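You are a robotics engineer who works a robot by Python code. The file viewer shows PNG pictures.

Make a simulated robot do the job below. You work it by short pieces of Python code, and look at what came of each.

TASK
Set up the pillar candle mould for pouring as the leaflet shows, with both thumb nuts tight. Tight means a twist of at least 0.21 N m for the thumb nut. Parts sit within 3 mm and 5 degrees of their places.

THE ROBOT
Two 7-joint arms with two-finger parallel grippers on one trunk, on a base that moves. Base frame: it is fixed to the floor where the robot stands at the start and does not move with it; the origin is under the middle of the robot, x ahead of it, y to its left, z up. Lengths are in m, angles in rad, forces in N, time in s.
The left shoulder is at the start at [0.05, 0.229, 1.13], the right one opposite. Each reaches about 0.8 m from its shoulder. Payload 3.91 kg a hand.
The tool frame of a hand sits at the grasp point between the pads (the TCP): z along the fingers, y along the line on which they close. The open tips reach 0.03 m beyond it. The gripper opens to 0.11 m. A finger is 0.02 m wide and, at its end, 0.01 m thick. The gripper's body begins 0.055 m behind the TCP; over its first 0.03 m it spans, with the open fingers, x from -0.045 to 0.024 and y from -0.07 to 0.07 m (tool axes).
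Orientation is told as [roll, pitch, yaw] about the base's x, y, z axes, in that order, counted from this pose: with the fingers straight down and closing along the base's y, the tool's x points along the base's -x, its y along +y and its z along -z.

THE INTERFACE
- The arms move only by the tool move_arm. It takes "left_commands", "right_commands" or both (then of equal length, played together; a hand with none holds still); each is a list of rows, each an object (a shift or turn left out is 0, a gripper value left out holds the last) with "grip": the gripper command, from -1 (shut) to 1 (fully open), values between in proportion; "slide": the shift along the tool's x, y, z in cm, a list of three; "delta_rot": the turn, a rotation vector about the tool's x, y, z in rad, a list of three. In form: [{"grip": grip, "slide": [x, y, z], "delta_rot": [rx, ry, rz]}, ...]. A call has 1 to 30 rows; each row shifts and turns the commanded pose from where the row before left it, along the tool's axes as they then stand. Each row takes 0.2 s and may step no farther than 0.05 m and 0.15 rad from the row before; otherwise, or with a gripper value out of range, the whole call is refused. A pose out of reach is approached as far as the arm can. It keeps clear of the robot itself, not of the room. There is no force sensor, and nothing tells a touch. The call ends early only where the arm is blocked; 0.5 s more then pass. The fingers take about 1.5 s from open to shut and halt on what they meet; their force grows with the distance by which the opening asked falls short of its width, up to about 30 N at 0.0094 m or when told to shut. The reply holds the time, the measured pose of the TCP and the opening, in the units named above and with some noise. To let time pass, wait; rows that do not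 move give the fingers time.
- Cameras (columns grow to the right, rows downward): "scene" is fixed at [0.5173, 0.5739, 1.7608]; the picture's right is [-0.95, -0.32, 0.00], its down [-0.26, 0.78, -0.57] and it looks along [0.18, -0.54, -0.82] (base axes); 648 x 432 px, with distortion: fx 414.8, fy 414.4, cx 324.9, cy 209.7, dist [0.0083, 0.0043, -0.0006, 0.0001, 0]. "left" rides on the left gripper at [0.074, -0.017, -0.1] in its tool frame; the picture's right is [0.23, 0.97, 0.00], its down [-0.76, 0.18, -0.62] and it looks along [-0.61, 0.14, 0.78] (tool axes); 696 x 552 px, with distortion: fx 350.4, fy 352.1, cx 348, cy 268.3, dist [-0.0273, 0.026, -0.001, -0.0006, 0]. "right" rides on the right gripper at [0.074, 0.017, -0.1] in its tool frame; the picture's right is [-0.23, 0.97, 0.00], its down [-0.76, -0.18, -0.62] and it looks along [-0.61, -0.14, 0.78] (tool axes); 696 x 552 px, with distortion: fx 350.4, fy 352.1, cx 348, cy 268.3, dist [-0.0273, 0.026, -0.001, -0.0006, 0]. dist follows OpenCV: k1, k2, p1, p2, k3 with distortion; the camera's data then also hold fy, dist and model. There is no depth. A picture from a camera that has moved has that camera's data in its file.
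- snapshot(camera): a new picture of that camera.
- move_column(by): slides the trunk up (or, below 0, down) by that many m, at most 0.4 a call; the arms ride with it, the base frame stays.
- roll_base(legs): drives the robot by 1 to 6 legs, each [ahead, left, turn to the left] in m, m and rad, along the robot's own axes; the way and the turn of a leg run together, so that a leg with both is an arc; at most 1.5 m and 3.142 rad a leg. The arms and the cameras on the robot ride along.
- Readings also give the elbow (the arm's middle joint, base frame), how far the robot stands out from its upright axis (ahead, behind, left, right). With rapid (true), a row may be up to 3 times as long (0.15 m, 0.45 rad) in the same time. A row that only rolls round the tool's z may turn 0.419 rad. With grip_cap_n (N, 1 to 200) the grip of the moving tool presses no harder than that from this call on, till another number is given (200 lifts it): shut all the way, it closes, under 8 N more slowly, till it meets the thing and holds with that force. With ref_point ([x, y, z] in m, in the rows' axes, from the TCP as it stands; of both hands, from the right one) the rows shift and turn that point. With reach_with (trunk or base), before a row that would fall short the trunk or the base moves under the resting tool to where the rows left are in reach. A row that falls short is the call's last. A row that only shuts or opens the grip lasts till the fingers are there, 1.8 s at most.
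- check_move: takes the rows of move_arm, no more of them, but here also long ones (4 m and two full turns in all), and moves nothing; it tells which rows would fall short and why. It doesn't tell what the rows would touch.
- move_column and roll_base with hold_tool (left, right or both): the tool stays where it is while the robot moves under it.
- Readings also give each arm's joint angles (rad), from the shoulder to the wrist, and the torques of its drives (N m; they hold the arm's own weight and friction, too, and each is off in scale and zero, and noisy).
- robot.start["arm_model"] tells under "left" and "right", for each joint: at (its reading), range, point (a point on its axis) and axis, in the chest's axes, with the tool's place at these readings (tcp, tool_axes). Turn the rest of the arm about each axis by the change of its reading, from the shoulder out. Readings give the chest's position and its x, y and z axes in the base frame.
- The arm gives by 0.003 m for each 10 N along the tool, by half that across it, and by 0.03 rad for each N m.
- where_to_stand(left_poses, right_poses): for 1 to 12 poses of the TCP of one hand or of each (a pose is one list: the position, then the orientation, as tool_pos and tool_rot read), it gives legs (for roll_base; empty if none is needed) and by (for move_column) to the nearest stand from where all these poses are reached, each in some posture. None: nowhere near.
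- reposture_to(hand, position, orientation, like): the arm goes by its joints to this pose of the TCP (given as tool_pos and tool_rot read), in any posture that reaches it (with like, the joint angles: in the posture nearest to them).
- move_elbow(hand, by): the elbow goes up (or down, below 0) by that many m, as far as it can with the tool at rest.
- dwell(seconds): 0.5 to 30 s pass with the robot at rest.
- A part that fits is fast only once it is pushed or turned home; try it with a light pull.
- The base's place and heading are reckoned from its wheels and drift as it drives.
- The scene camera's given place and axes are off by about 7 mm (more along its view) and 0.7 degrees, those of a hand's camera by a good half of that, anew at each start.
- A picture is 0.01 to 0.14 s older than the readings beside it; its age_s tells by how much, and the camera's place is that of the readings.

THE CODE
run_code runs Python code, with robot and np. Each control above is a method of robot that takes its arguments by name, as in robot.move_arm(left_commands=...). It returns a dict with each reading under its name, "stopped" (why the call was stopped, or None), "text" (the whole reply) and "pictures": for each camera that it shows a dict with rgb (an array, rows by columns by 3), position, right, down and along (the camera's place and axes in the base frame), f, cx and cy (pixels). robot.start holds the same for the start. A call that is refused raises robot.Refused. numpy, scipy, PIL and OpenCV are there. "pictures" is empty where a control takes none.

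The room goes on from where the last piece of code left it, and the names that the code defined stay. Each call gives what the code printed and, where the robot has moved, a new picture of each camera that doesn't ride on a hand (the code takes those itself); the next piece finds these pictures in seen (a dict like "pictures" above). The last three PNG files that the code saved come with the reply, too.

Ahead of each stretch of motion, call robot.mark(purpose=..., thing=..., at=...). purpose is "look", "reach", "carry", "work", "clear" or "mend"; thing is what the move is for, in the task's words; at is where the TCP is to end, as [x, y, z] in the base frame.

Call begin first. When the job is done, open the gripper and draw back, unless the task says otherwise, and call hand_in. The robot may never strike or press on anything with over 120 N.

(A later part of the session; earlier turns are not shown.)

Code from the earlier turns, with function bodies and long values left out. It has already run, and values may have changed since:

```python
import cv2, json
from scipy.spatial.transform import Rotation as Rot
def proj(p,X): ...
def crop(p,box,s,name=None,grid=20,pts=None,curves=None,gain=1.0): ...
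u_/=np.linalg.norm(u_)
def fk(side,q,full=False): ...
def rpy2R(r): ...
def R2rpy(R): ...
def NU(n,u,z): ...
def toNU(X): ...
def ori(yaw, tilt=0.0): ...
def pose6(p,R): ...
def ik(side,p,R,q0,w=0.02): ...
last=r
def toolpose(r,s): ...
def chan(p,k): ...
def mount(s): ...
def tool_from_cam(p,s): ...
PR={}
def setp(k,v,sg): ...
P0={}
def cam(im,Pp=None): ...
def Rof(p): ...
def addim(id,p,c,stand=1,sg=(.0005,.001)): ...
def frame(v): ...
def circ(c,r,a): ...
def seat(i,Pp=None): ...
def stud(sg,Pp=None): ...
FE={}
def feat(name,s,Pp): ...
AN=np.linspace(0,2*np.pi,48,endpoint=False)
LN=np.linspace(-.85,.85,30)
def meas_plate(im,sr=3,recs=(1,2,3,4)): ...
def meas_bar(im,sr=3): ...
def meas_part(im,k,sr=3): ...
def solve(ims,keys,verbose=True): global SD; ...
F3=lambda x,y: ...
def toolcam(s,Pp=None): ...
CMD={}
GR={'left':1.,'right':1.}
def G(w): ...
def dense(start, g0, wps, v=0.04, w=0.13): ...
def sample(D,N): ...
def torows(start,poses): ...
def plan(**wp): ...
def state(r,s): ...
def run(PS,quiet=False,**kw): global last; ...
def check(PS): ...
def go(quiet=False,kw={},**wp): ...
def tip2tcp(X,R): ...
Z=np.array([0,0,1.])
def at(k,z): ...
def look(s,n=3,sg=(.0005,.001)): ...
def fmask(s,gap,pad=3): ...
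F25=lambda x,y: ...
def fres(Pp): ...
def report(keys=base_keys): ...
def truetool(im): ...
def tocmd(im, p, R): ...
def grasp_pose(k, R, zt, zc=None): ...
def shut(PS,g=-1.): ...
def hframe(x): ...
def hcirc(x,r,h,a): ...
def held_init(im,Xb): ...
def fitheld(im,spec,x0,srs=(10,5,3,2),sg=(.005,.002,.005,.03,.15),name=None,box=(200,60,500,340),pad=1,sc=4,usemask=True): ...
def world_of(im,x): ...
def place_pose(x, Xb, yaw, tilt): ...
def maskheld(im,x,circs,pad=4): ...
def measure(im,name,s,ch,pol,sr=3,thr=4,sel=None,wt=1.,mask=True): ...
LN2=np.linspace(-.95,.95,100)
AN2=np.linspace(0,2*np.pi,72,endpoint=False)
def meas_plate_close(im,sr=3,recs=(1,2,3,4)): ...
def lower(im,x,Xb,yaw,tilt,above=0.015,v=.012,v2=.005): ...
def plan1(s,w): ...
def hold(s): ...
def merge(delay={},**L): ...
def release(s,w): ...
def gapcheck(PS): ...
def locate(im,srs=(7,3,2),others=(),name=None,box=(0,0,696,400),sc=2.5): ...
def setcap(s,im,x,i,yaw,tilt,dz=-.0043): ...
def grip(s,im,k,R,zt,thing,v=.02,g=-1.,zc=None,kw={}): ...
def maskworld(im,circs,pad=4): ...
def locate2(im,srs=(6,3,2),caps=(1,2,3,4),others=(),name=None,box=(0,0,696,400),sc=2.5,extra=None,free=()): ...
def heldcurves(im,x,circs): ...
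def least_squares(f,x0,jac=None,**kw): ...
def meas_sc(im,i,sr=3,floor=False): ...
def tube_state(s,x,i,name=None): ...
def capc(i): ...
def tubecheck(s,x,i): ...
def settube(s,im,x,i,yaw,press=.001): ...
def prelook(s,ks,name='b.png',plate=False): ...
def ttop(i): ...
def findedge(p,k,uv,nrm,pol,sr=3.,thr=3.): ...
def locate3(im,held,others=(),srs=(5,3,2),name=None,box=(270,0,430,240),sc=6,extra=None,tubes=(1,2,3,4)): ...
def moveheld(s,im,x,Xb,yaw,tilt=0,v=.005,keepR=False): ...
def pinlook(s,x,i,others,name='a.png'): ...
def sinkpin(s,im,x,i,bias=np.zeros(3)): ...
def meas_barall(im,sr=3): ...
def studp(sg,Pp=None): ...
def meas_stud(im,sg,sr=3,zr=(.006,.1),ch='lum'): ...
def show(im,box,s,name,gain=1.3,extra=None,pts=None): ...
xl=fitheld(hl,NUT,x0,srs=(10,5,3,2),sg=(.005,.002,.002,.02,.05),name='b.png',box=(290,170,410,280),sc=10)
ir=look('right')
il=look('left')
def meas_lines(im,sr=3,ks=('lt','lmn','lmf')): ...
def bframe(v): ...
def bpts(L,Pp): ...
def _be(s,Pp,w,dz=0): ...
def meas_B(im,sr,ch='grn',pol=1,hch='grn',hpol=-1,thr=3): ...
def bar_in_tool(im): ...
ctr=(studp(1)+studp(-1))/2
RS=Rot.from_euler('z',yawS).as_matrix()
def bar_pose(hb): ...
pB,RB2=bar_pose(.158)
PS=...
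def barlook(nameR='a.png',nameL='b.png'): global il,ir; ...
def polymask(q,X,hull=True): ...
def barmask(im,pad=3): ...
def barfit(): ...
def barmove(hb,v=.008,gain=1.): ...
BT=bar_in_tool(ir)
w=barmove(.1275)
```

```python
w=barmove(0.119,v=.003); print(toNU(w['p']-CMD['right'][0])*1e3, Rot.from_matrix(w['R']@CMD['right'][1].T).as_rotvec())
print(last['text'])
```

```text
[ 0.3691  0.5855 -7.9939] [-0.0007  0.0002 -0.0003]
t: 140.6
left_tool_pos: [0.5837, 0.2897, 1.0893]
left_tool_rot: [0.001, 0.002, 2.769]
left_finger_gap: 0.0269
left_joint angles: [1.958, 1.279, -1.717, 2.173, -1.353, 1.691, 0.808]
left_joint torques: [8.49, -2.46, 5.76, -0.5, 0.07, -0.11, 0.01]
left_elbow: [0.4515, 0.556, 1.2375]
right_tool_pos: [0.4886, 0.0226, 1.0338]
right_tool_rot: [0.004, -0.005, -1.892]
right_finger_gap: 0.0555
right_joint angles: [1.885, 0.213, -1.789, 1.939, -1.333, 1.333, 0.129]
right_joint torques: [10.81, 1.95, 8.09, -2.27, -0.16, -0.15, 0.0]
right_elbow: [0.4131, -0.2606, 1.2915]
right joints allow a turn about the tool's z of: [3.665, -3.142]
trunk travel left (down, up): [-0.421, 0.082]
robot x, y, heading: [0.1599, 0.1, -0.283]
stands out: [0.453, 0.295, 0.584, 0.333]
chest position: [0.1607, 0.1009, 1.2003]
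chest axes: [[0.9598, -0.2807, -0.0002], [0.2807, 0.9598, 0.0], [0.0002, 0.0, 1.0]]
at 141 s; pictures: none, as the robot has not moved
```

```python
w=barmove(0.119,v=.003)
w0=dict(p=w['p']+0.007*Z,R=w['R'],v=.002,b=.0005)
robot.mark(purpose='carry',thing='clamp bar',at=[float(x) for x in barmove(0.097)['p']])
go(right=[w0,w])
barlook(); D=barfit()
```

```text
t 142.1 rows 5 chest [0.162, 0.0986, 1.1991]
right NUz [0.4574 0.1775 1.0239] err mm [ 1.3  0.4 -0.1] rot mrad [-2. -1.  1.] gap 0.0555 q [ 1.89  0.21 -1.82  1.94 -1.34  1.31  0.13] tq [10.77  0.95  8.24 -2.08 -0.02 -0.13 -0.04] elb [ 0.48 -0.11  1.29]
r65 cam-tool err mm [-0.2  1.3 -0. ] mrad [-1.4  0.8  0.1]
l66 cam-tool err mm [-2.   1.7 -0.8] mrad [-1.3 -1.1 -2.6]
{'r65': (154, 0.28), 'l66': (385, 0.17)}
e [ 0.4  0.1 -0.1 -0.2 -0.3  0.1] [ 0.7 -0.1 -0.6 -0.2 -0.5 -1.4] BP-prior [ 0.5  0.1 -0.1  0.6 -0.4  3.3] sd [0.24 0.27 0.36 1.14 1.94 3.42]
underside of holes vs stud feet (mm): L [  0.69   0.1  118.74] R [  0.61   0.52 119.12] roll 0.0027
at 142 s; pictures: scene, a.png, b.png
```

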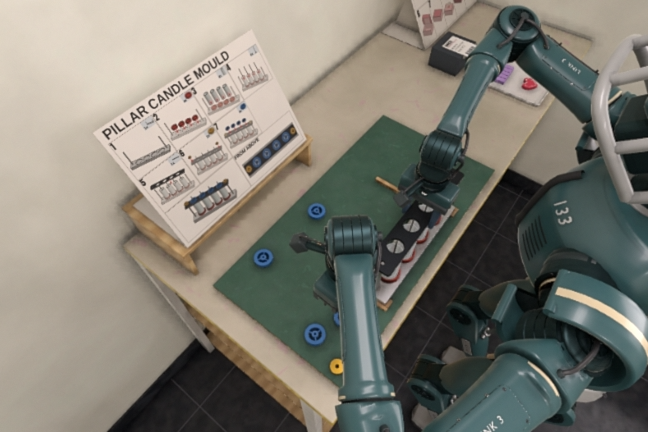

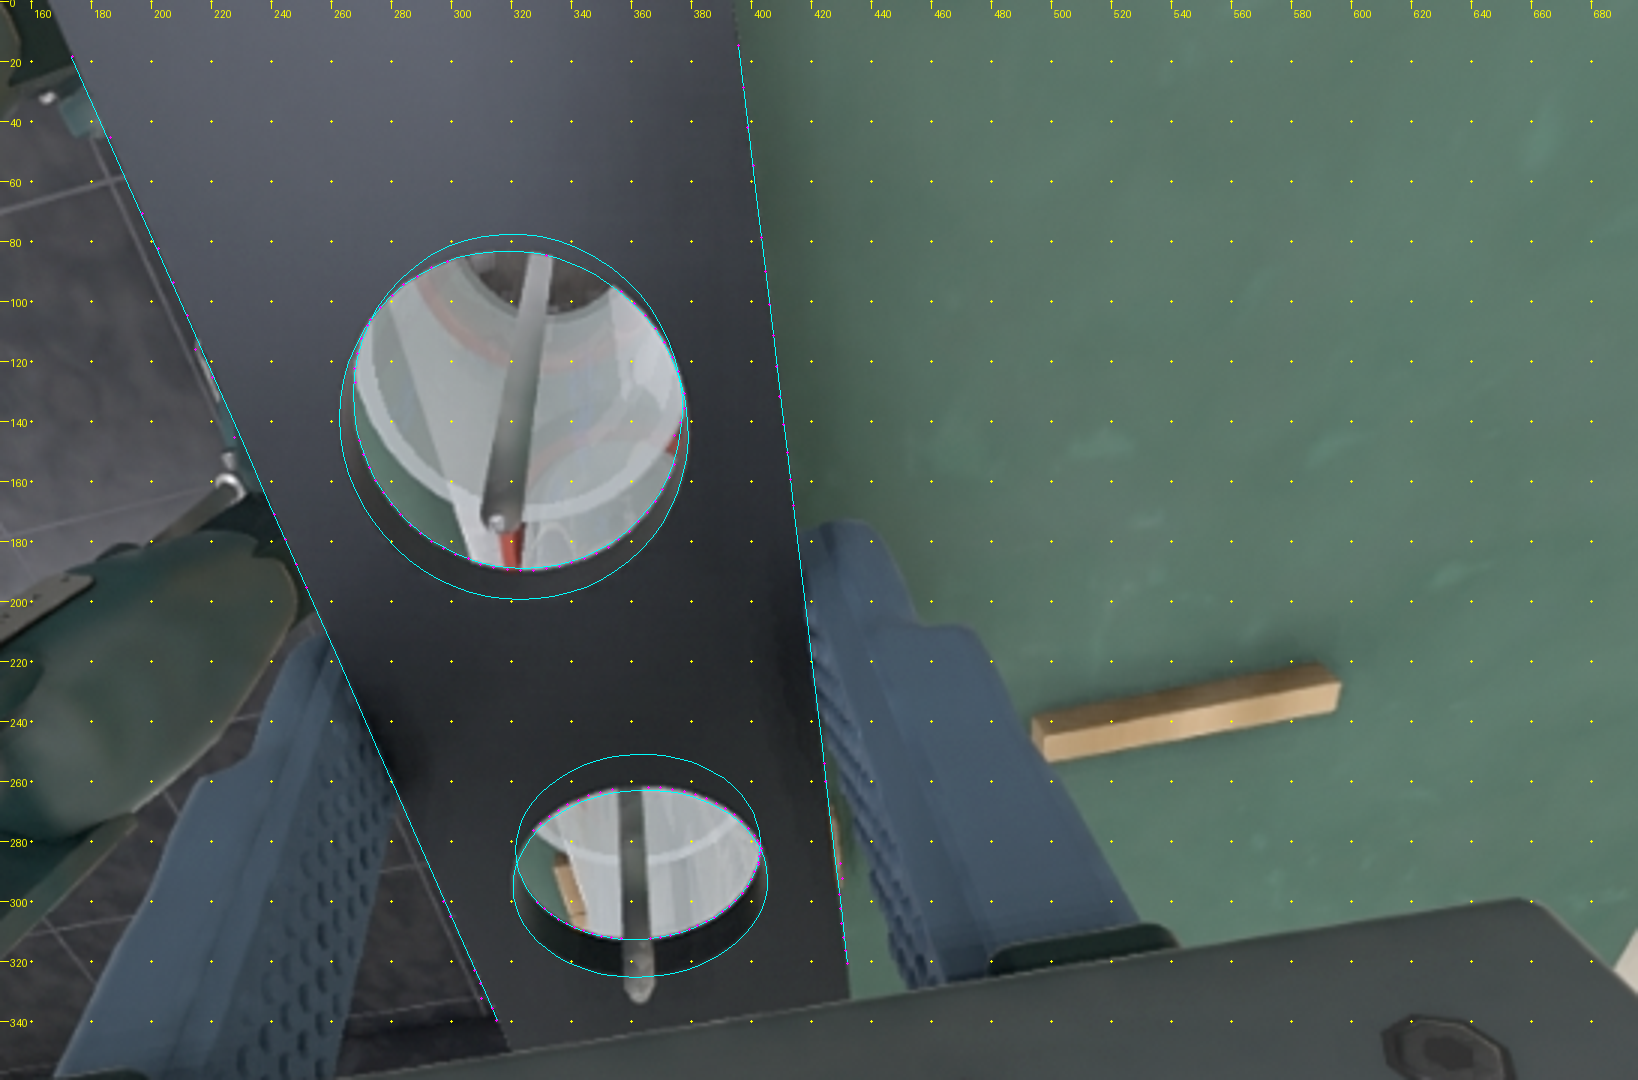

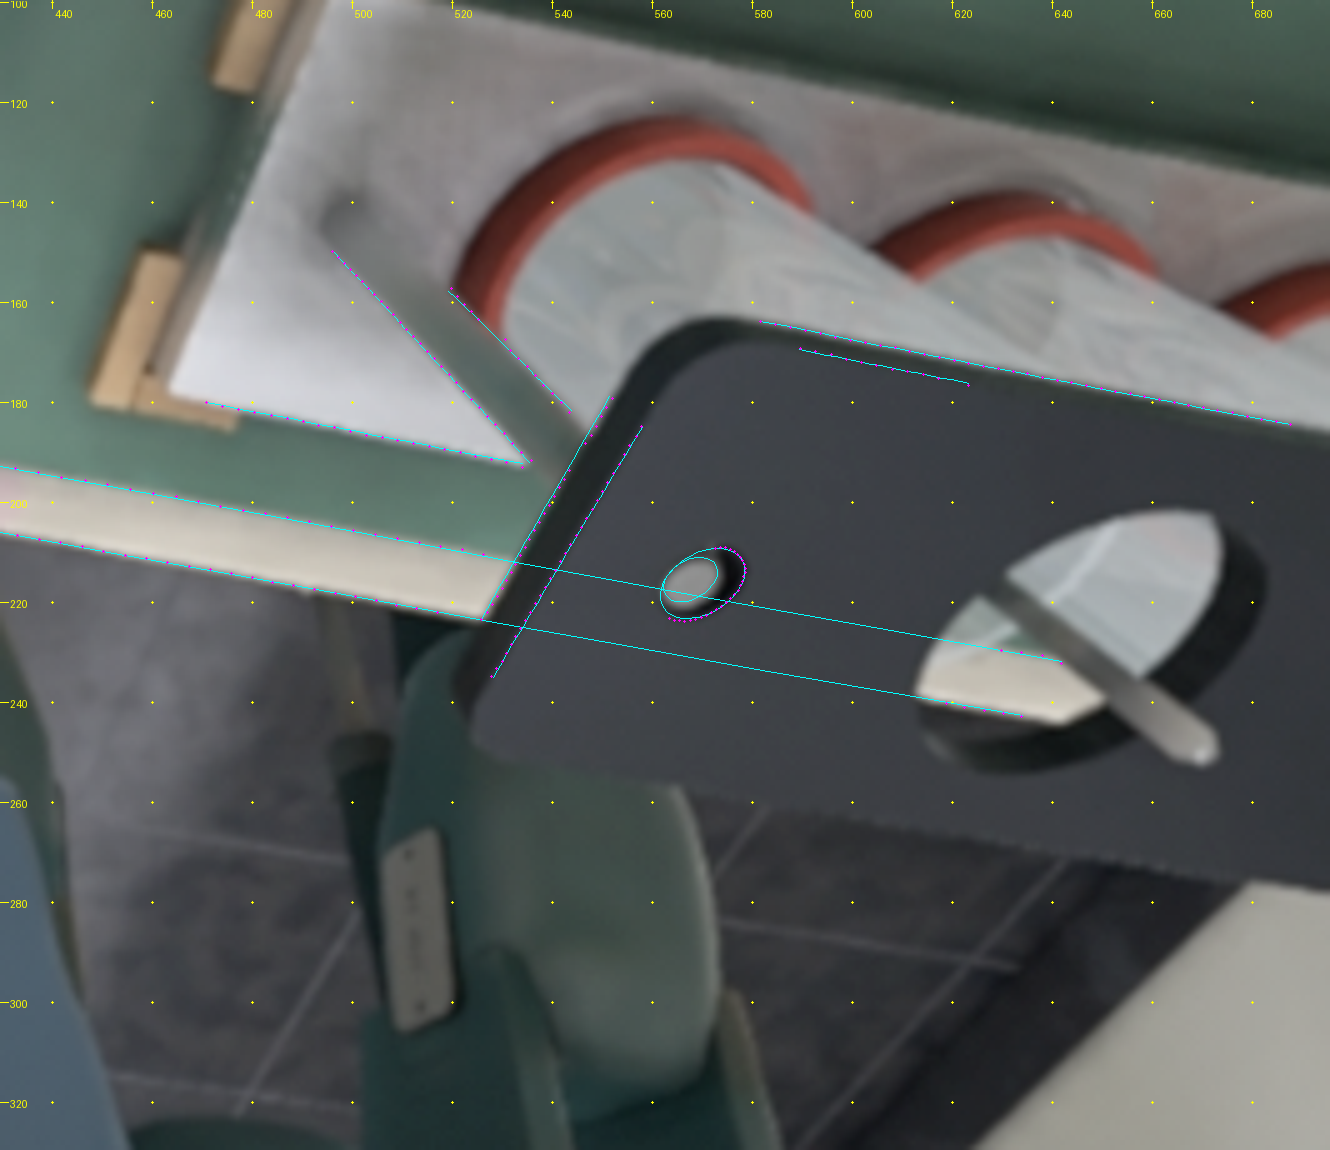

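```python
w=barmove(0.0972,v=.006)
d=w['p']-CMD['right'][0]; print(toNU(d)*1e3)
w['p']=CMD['right'][0]+d*np.array([.5,.5,1])
go(right=[w])
barlook(); D=barfit()
```

```text
[ -0.669   -0.3405 -21.7309]
t 143.4 rows 6 chest [0.1618, 0.0987, 1.1992]
right NUz [0.4565 0.177  1.0055] err mm [0.7 0.1 3.2] rot mrad [-3. -1.  2.] gap 0.0555 q [ 1.85  0.2  -1.85  1.94 -1.39  1.28  0.14] tq [ 9.74  0.7   6.71 -2.2  -0.16 -0.09 -0.06] elb [ 0.48 -0.11  1.28]
r67 cam-tool err mm [ 0.5 -1.1  1.7] mrad [-4.8  0.3  0.7]
l68 cam-tool err mm [-2.2  1.6 -0.4] mrad [-1.3 -1.6 -2.8]
{'r67': (177, 0.47), 'l68': (330, 0.19)}
e [-0.1  1.2 -0.6 -0.  -0.   0.3] [ 0.8 -0.2 -0.3 -0.3 -0.6 -1.4] BP-prior [-0.   1.2 -0.5  0.7  0.1  3. ] sd [0.25 0.29 0.4  1.13 2.07 3.51]
underside of holes vs stud feet (mm): L [ 0.07 -1.66 98.06] R [ 0.28 -1.23 98.94] roll 0.0019
at 143 s; pictures: scene, a.png, b.png
```

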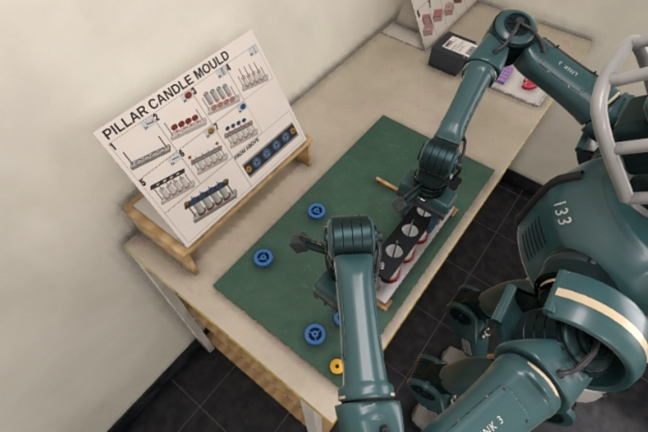

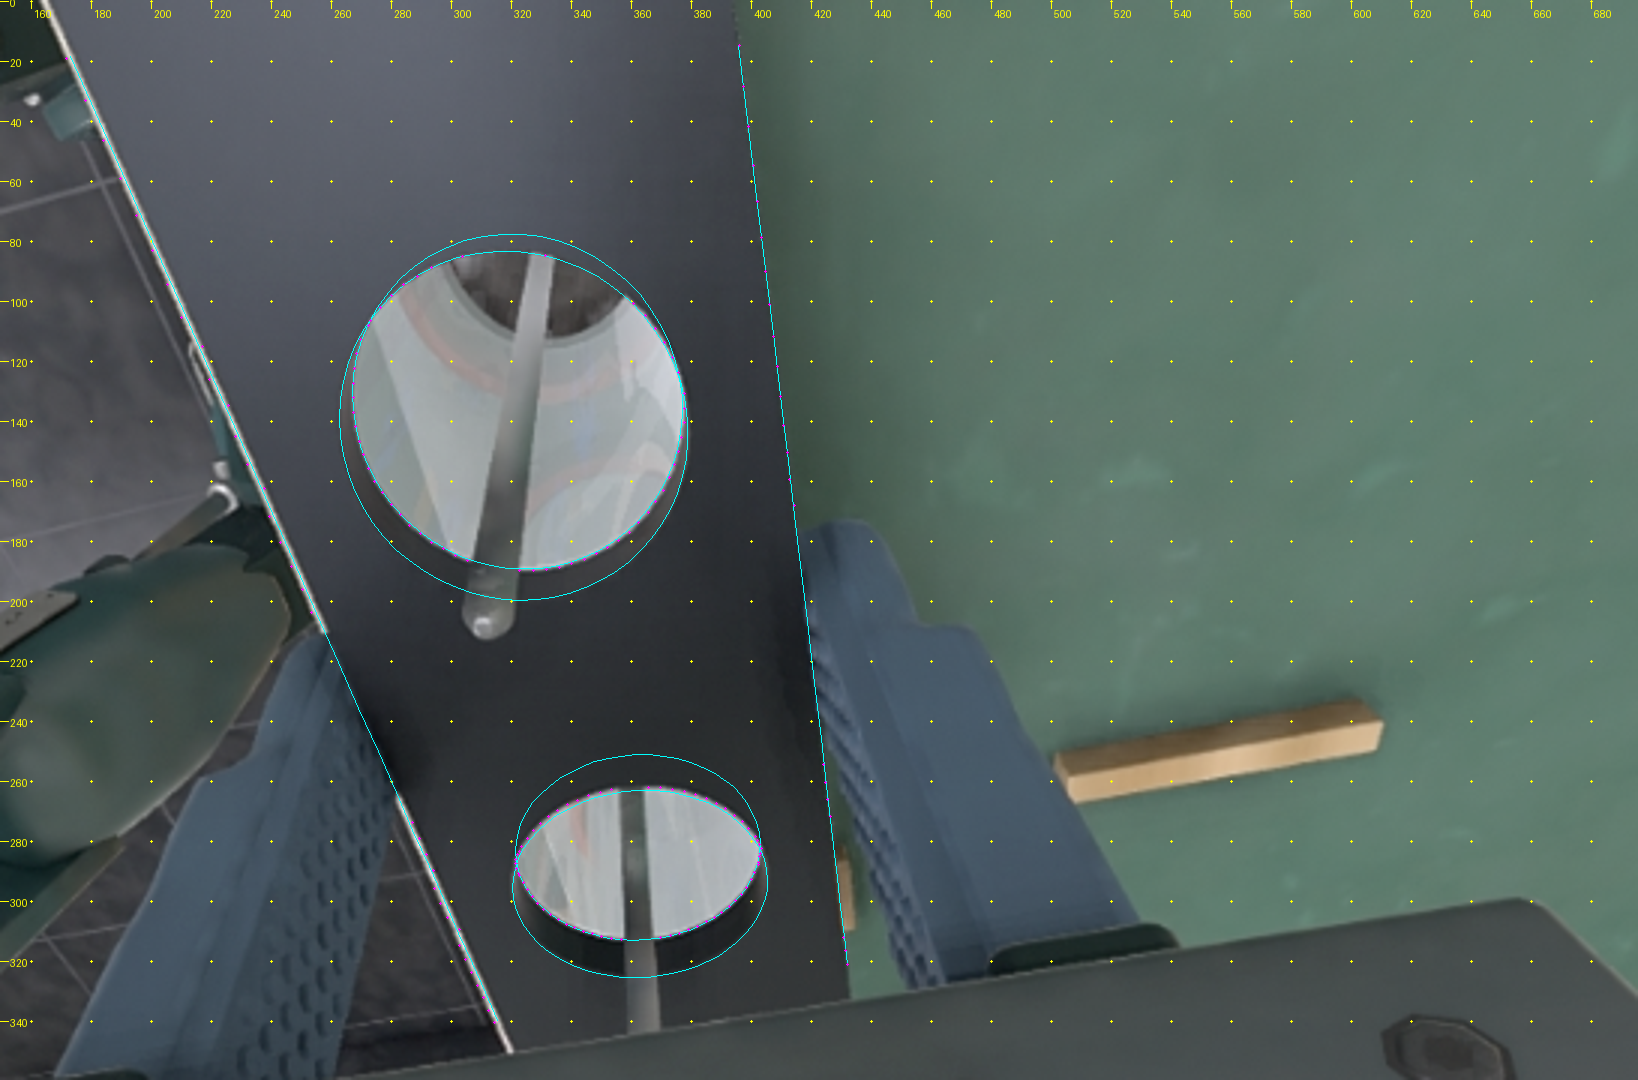

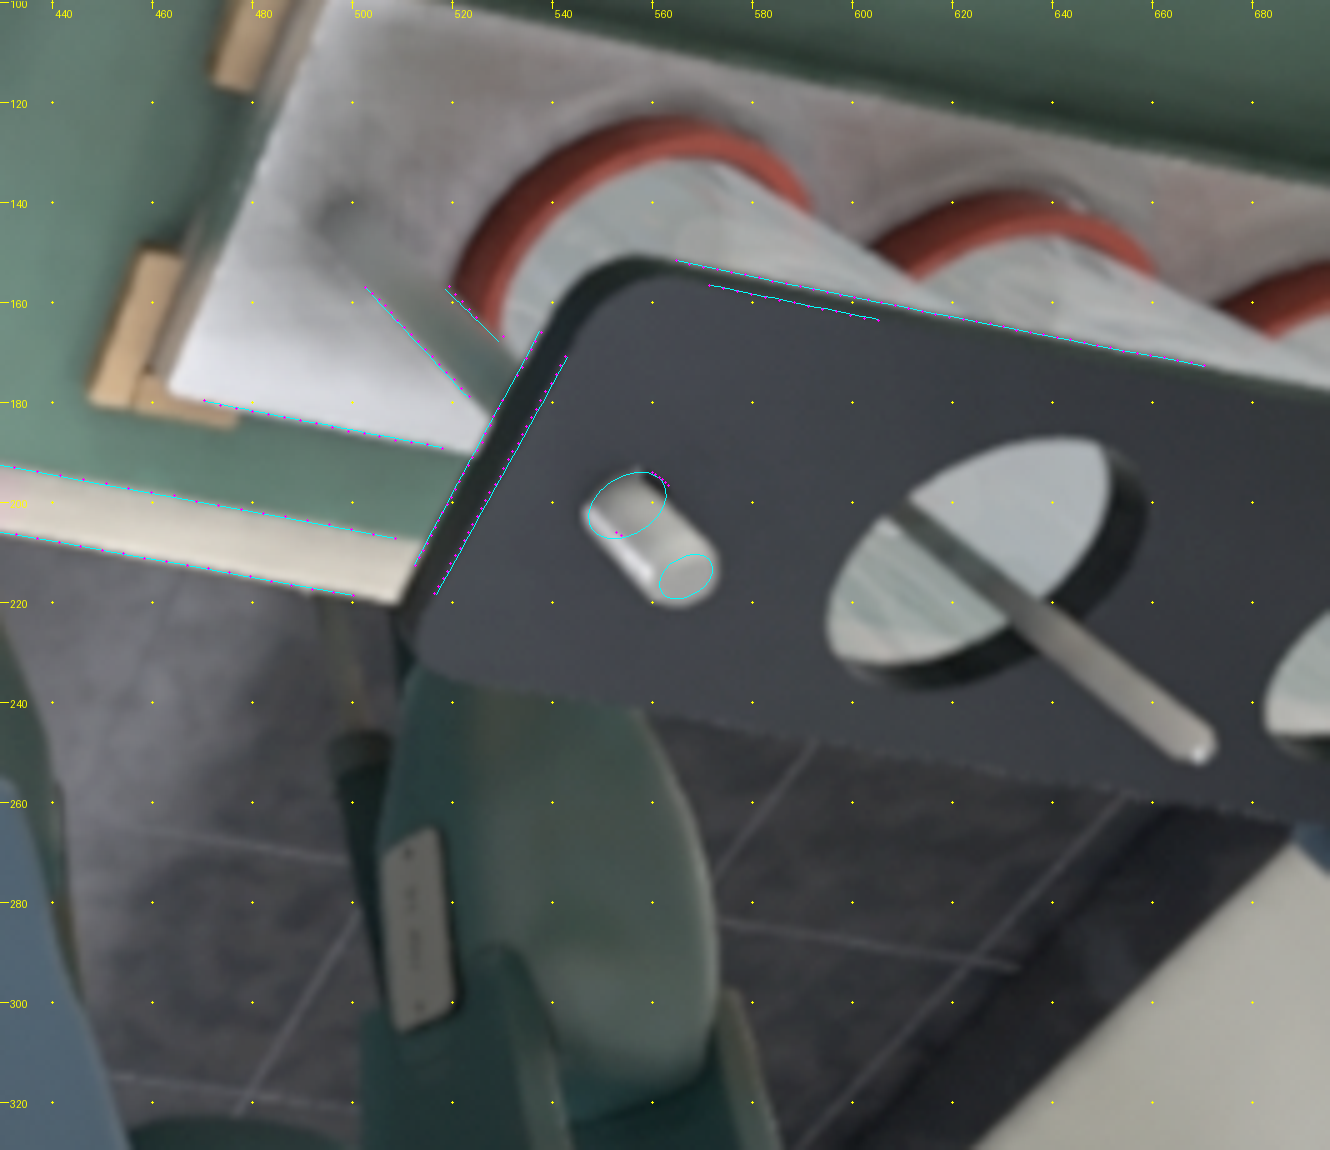

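```python
q=toolcam('left')
cur=[]
for y in np.arange(-.06,.061,.01):
    cur.append(proj(q,np.array([[.01,y,z] for z in np.linspace(-.05,.04,30)])))
for z in np.arange(-.04,.041,.01):
    cur.append(proj(q,np.array([[.01,y,z] for y in np.linspace(-.06,.06,30)])))
crop(il['p'],(160,160,520,380),4,None,gain=1.5,curves=cur).save('a.png')
q=toolcam('right')
cur=[]
for y in np.arange(-.07,.071,.01):
    cur.append(proj(q,np.array([[.01,y,z] for z in np.linspace(-.05,.04,30)])))
for z in np.arange(-.04,.041,.01):
    cur.append(proj(q,np.array([[.01,y,z] for y in np.linspace(-.07,.07,30)])))
crop(ir['p'],(160,140,560,380),4,None,gain=1.5,curves=cur).save('b.png')
```

```text
at 143 s; pictures: a.png, b.png
```

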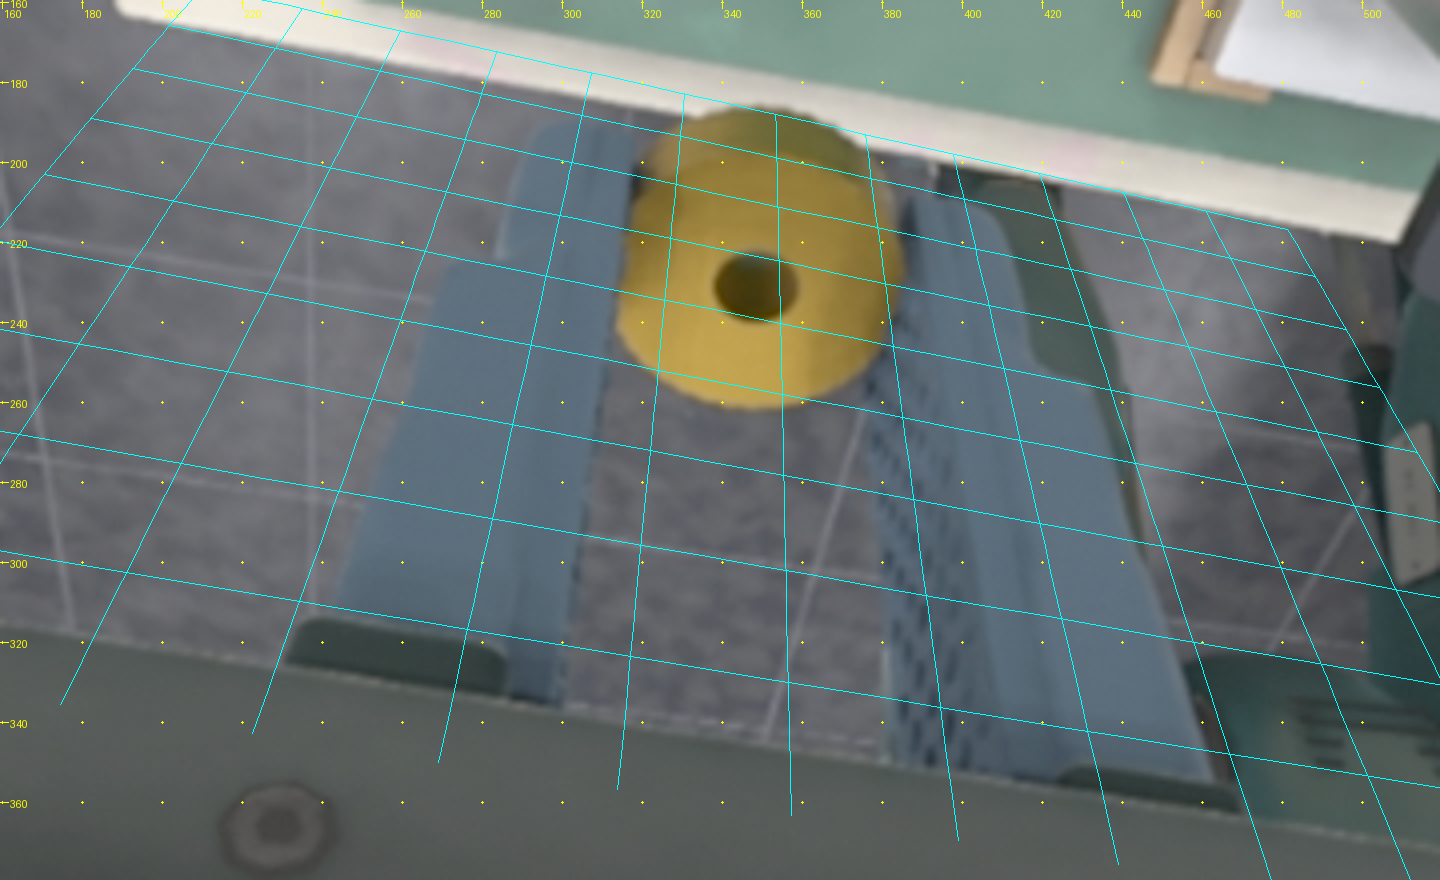

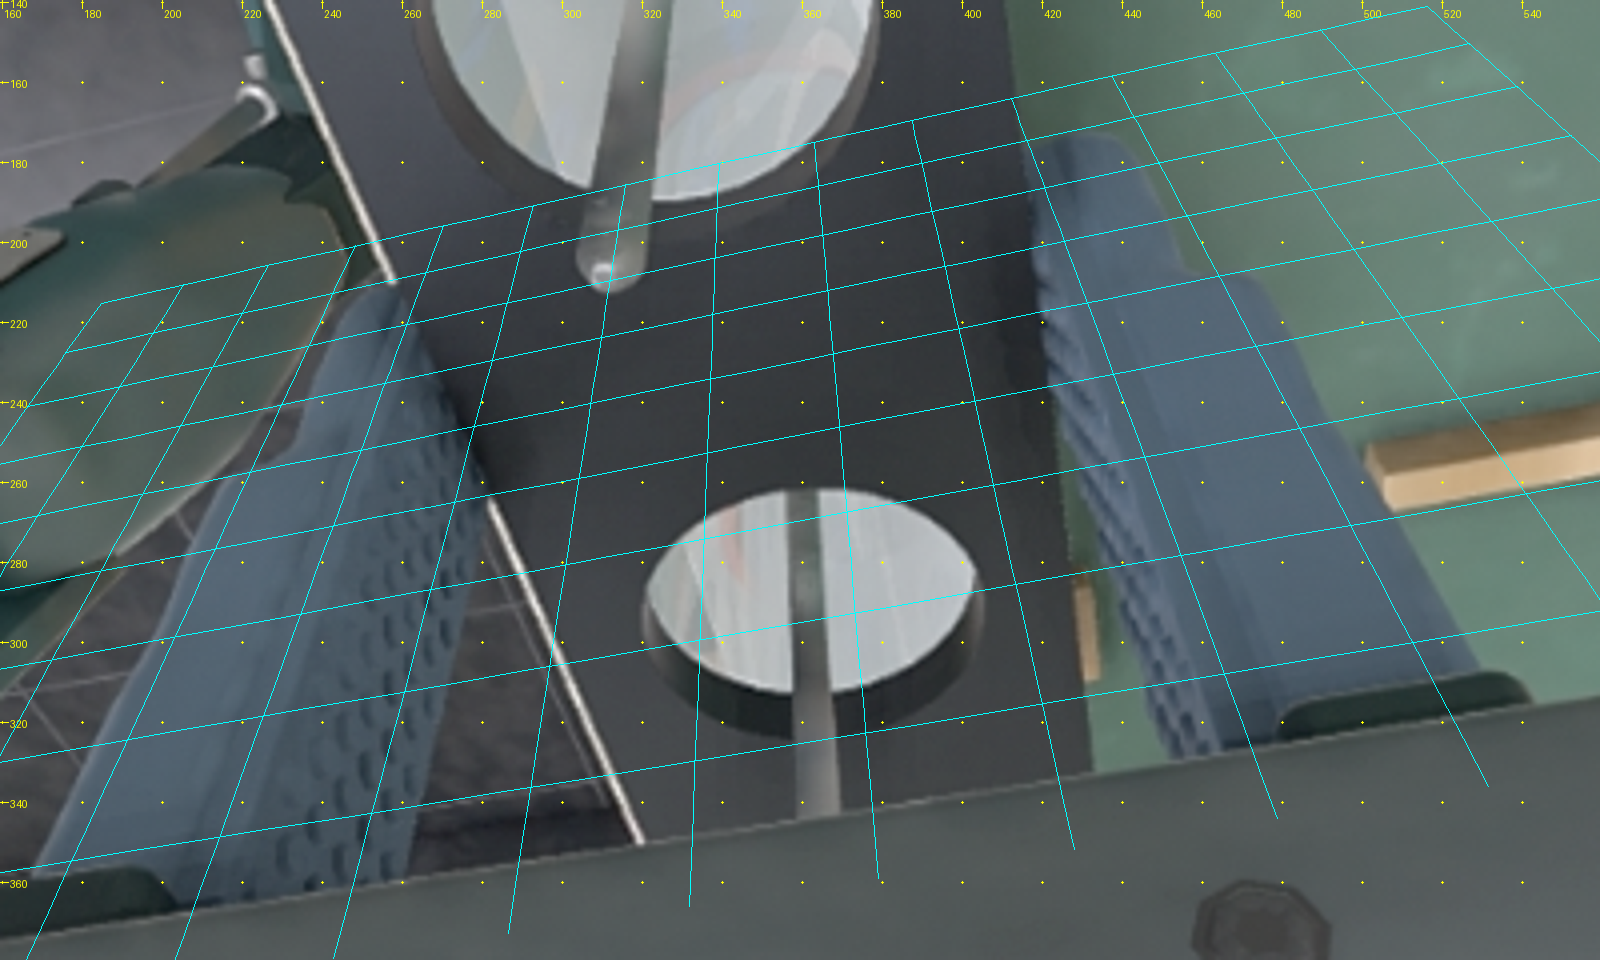

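```python
zp=studp(-1)[2]; print('plate top',zp, PR['stud'])
def viewpx(s,p,R,X):
    t=toolcam(s); return proj(t,(np.atleast_2d(X)-p)@R)
STOP=lambda sg: studp(sg)+.1245*Z
for yaw in (.7,.9,1.1):
  for pp in [(0.45,-0.185,1.10),(0.45,-0.185,1.13),(0.48,-0.18,1.11)]:
    uv=viewpx('right',NU(*pp),ori(yaw),[STOP(-1),STOP(-1)-.018*Z,STOP(-1)+.012*Z]); M=fmask('right',.046)
    print(yaw,pp,uv.round(0).tolist(),[M[int(v),int(u)] for u,v in uv])
```

```text
plate top 0.8811512478192598 [ 0.1503  0.1503 -0.0001  0.0002  0.0039  0.124 ]
0.7 (0.45, -0.185, 1.1) [[601.0, 291.0], [588.0, 275.0], [611.0, 302.0]] [np.uint8(0), np.uint8(0), np.uint8(1)]
0.7 (0.45, -0.185, 1.13) [[580.0, 266.0], [569.0, 252.0], [588.0, 275.0]] [np.uint8(0), np.uint8(0), np.uint8(0)]
0.7 (0.48, -0.18, 1.11) [[624.0, 251.0], [609.0, 236.0], [636.0, 261.0]] [np.uint8(0), np.uint8(0), np.uint8(0)]
0.9 (0.45, -0.185, 1.1) [[551.0, 324.0], [542.0, 308.0], [558.0, 336.0]] [np.uint8(1), np.uint8(1), np.uint8(1)]
0.9 (0.45, -0.185, 1.13) [[536.0, 298.0], [527.0, 284.0], [542.0, 308.0]] [np.uint8(1), np.uint8(1), np.uint8(1)]
0.9 (0.48, -0.18, 1.11) [[577.0, 290.0], [565.0, 275.0], [585.0, 301.0]] [np.uint8(0), np.uint8(0), np.uint8(1)]
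1.1 (0.45, -0.185, 1.1) [[503.0, 348.0], [496.0, 332.0], [508.0, 360.0]] [np.uint8(1), np.uint8(1), np.uint8(1)]
1.1 (0.45, -0.185, 1.13) [[492.0, 322.0], [486.0, 308.0], [496.0, 332.0]] [np.uint8(1), np.uint8(1), np.uint8(1)]
1.1 (0.48, -0.18, 1.11) [[530.0, 320.0], [522.0, 305.0], [536.0, 331.0]] [np.uint8(1), np.uint8(1), np.uint8(1)]
at 143 s; pictures: none, as the robot has not moved
```

```python
pr=CMD['right'][0]
YL=4.05
pl,Rl=place_pose(xl,STOP(-1)+.036*Z,YL,0)
GR0=GR['right']; GR['right']=G(.074)
wr=[dict(p=pr+.085*Z,v=.03,b=.02),dict(p=NU(.47,.05,1.115),R=ori(-0.65),g=G(.06),b=.05),dict(p=NU(.48,-.18,1.115),R=ori(.85),g=G(.046))]
wl=[dict(p=NU(.458,.15,1.09),R=ori(3.75),b=.05),dict(p=pl,R=Rl,v=.03)]
Pr=plan1('right',wr); Pl=plan1('left',wl); print(len(Pr),len(Pl))
PS=merge(delay={'left':len(Pr)-len(Pl)+2},left=Pl,right=Pr)
gapcheck(PS); check(PS); GR['right']=GR0
print(toNU(pl))
```

```text
24 14
hand gap min 0.056 at 25 of 26
26 rows: right hand would fall short: row 23, 24 (row 23: joint 7 at its end (1 is at the shoulder); short by 0.01 m and 0.07 rad; another posture of the arm reaches the last pose; with reach_with the robot looks for a place from which the rows are in reach)
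[0.4555 0.0276 1.0744]
at 143 s; pictures: scene
```

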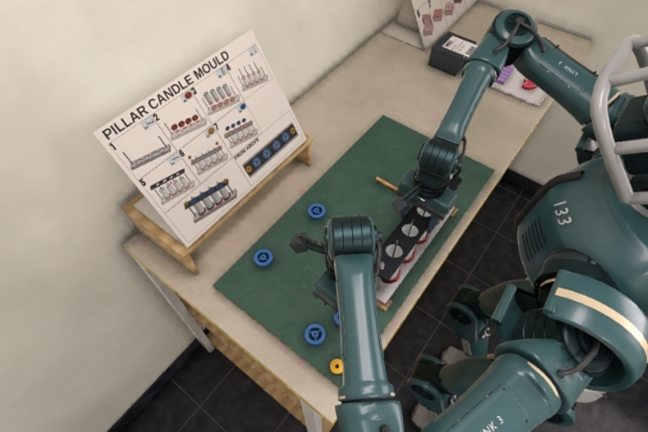

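```python
for yaw,pp in [(.55,(0.42,-0.19,1.125)),(.55,(0.44,-0.19,1.125)),(.6,(0.43,-0.19,1.13))]:
    uv=viewpx('right',NU(*pp),ori(yaw),[STOP(-1),STOP(-1)-.018*Z,STOP(-1)+.012*Z]); M=fmask('right',.046)
    print(yaw,pp,uv.round(0).tolist(),[M[int(v),int(u)] for u,v in uv])
GR['right']=G(.074)
wr=[dict(p=pr+.085*Z,v=.03,b=.02),dict(p=NU(.45,.04,1.12),R=ori(-0.75),g=G(.06),b=.05),dict(p=NU(.435,-.19,1.125),R=ori(.55),g=G(.046))]
Pr=plan1('right',wr); Pl=plan1('left',wl); print(len(Pr),len(Pl))
PS=merge(delay={'left':len(Pr)-len(Pl)+2},left=Pl,right=Pr)
gapcheck(PS); check(PS); GR['right']=GR0
```

```text
0.55 (0.42, -0.19, 1.125) [[593.0, 270.0], [581.0, 257.0], [602.0, 280.0]] [np.uint8(0), np.uint8(0), np.uint8(0)]
0.55 (0.44, -0.19, 1.125) [[612.0, 251.0], [599.0, 238.0], [622.0, 260.0]] [np.uint8(0), np.uint8(0), np.uint8(0)]
0.6 (0.43, -0.19, 1.13) [[587.0, 267.0], [576.0, 253.0], [596.0, 276.0]] [np.uint8(0), np.uint8(0), np.uint8(0)]
21 14
hand gap min 0.073 at 22 of 23
23 rows: every row is in reach
at 143 s; pictures: scene
```

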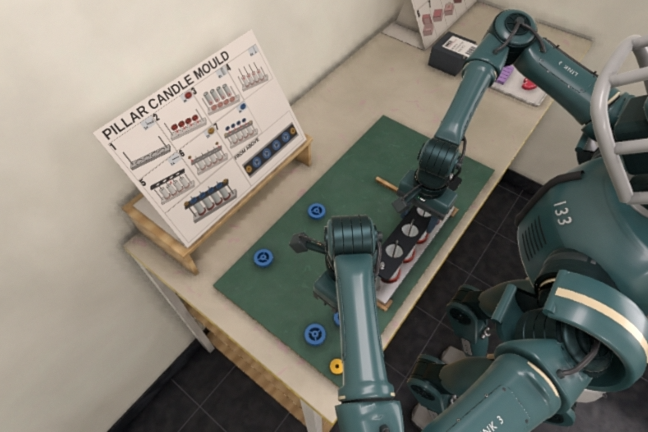

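```python
robot.mark(purpose='clear',thing='clamp bar',at=[float(x) for x in wr[-1]['p']])
release('right',.074)
k=9
run({s:p[:k] for s,p in PS.items() if s=='right'},quiet=True) if False else None
robot.mark(purpose='carry',thing='thumb nut',at=[float(x) for x in pl])
run(PS)
il=look('left'); ir=look('right')
a=np.linspace(0,2*np.pi,50)
cur=[circ(STOP(-1),.003,a)]+[feat(f'Bh:{i}',a,PR) for i in (1,2)]+[feat('Bs:R',a,PR)]
show(il,(150,0,550,300),4,'a.png',extra=cur); show(ir,(400,60,696,330),5,'b.png',extra=cur)
```

```text
t 149.3 rows 23 chest [0.1618, 0.1002, 1.2033]
left NUz [0.4545 0.0282 1.0744] err mm [-1.   0.6  0. ] rot mrad [-1. -2. -6.] gap 0.0269 q [ 1.95 -0.14 -1.71  1.57 -1.19  1.39  2.51] tq [12.06  3.52  6.27 -1.33  0.03 -0.17 -0.01] elb [0.45 0.33 1.32]
right NUz [ 0.4343 -0.1909  1.1247] err mm [-0.7 -0.9 -0.3] rot mrad [ 1. -5. -2.] gap 0.0471 q [ 1.84  1.52 -1.41  2.25 -1.28  1.89 -2.86] tq [ 4.67 -3.07  5.73 -1.93 -0.01 -0.05  0.03] elb [ 0.23 -0.39  1.22]
l69 cam-tool err mm [-3.1  1.2 -0.3] mrad [-0.4 -1.7 -5. ]
r70 cam-tool err mm [-1.1 -1.8 -0.3] mrad [ 0.6 -5.5 -3.1]
at 149 s; pictures: scene, a.png, b.png
```

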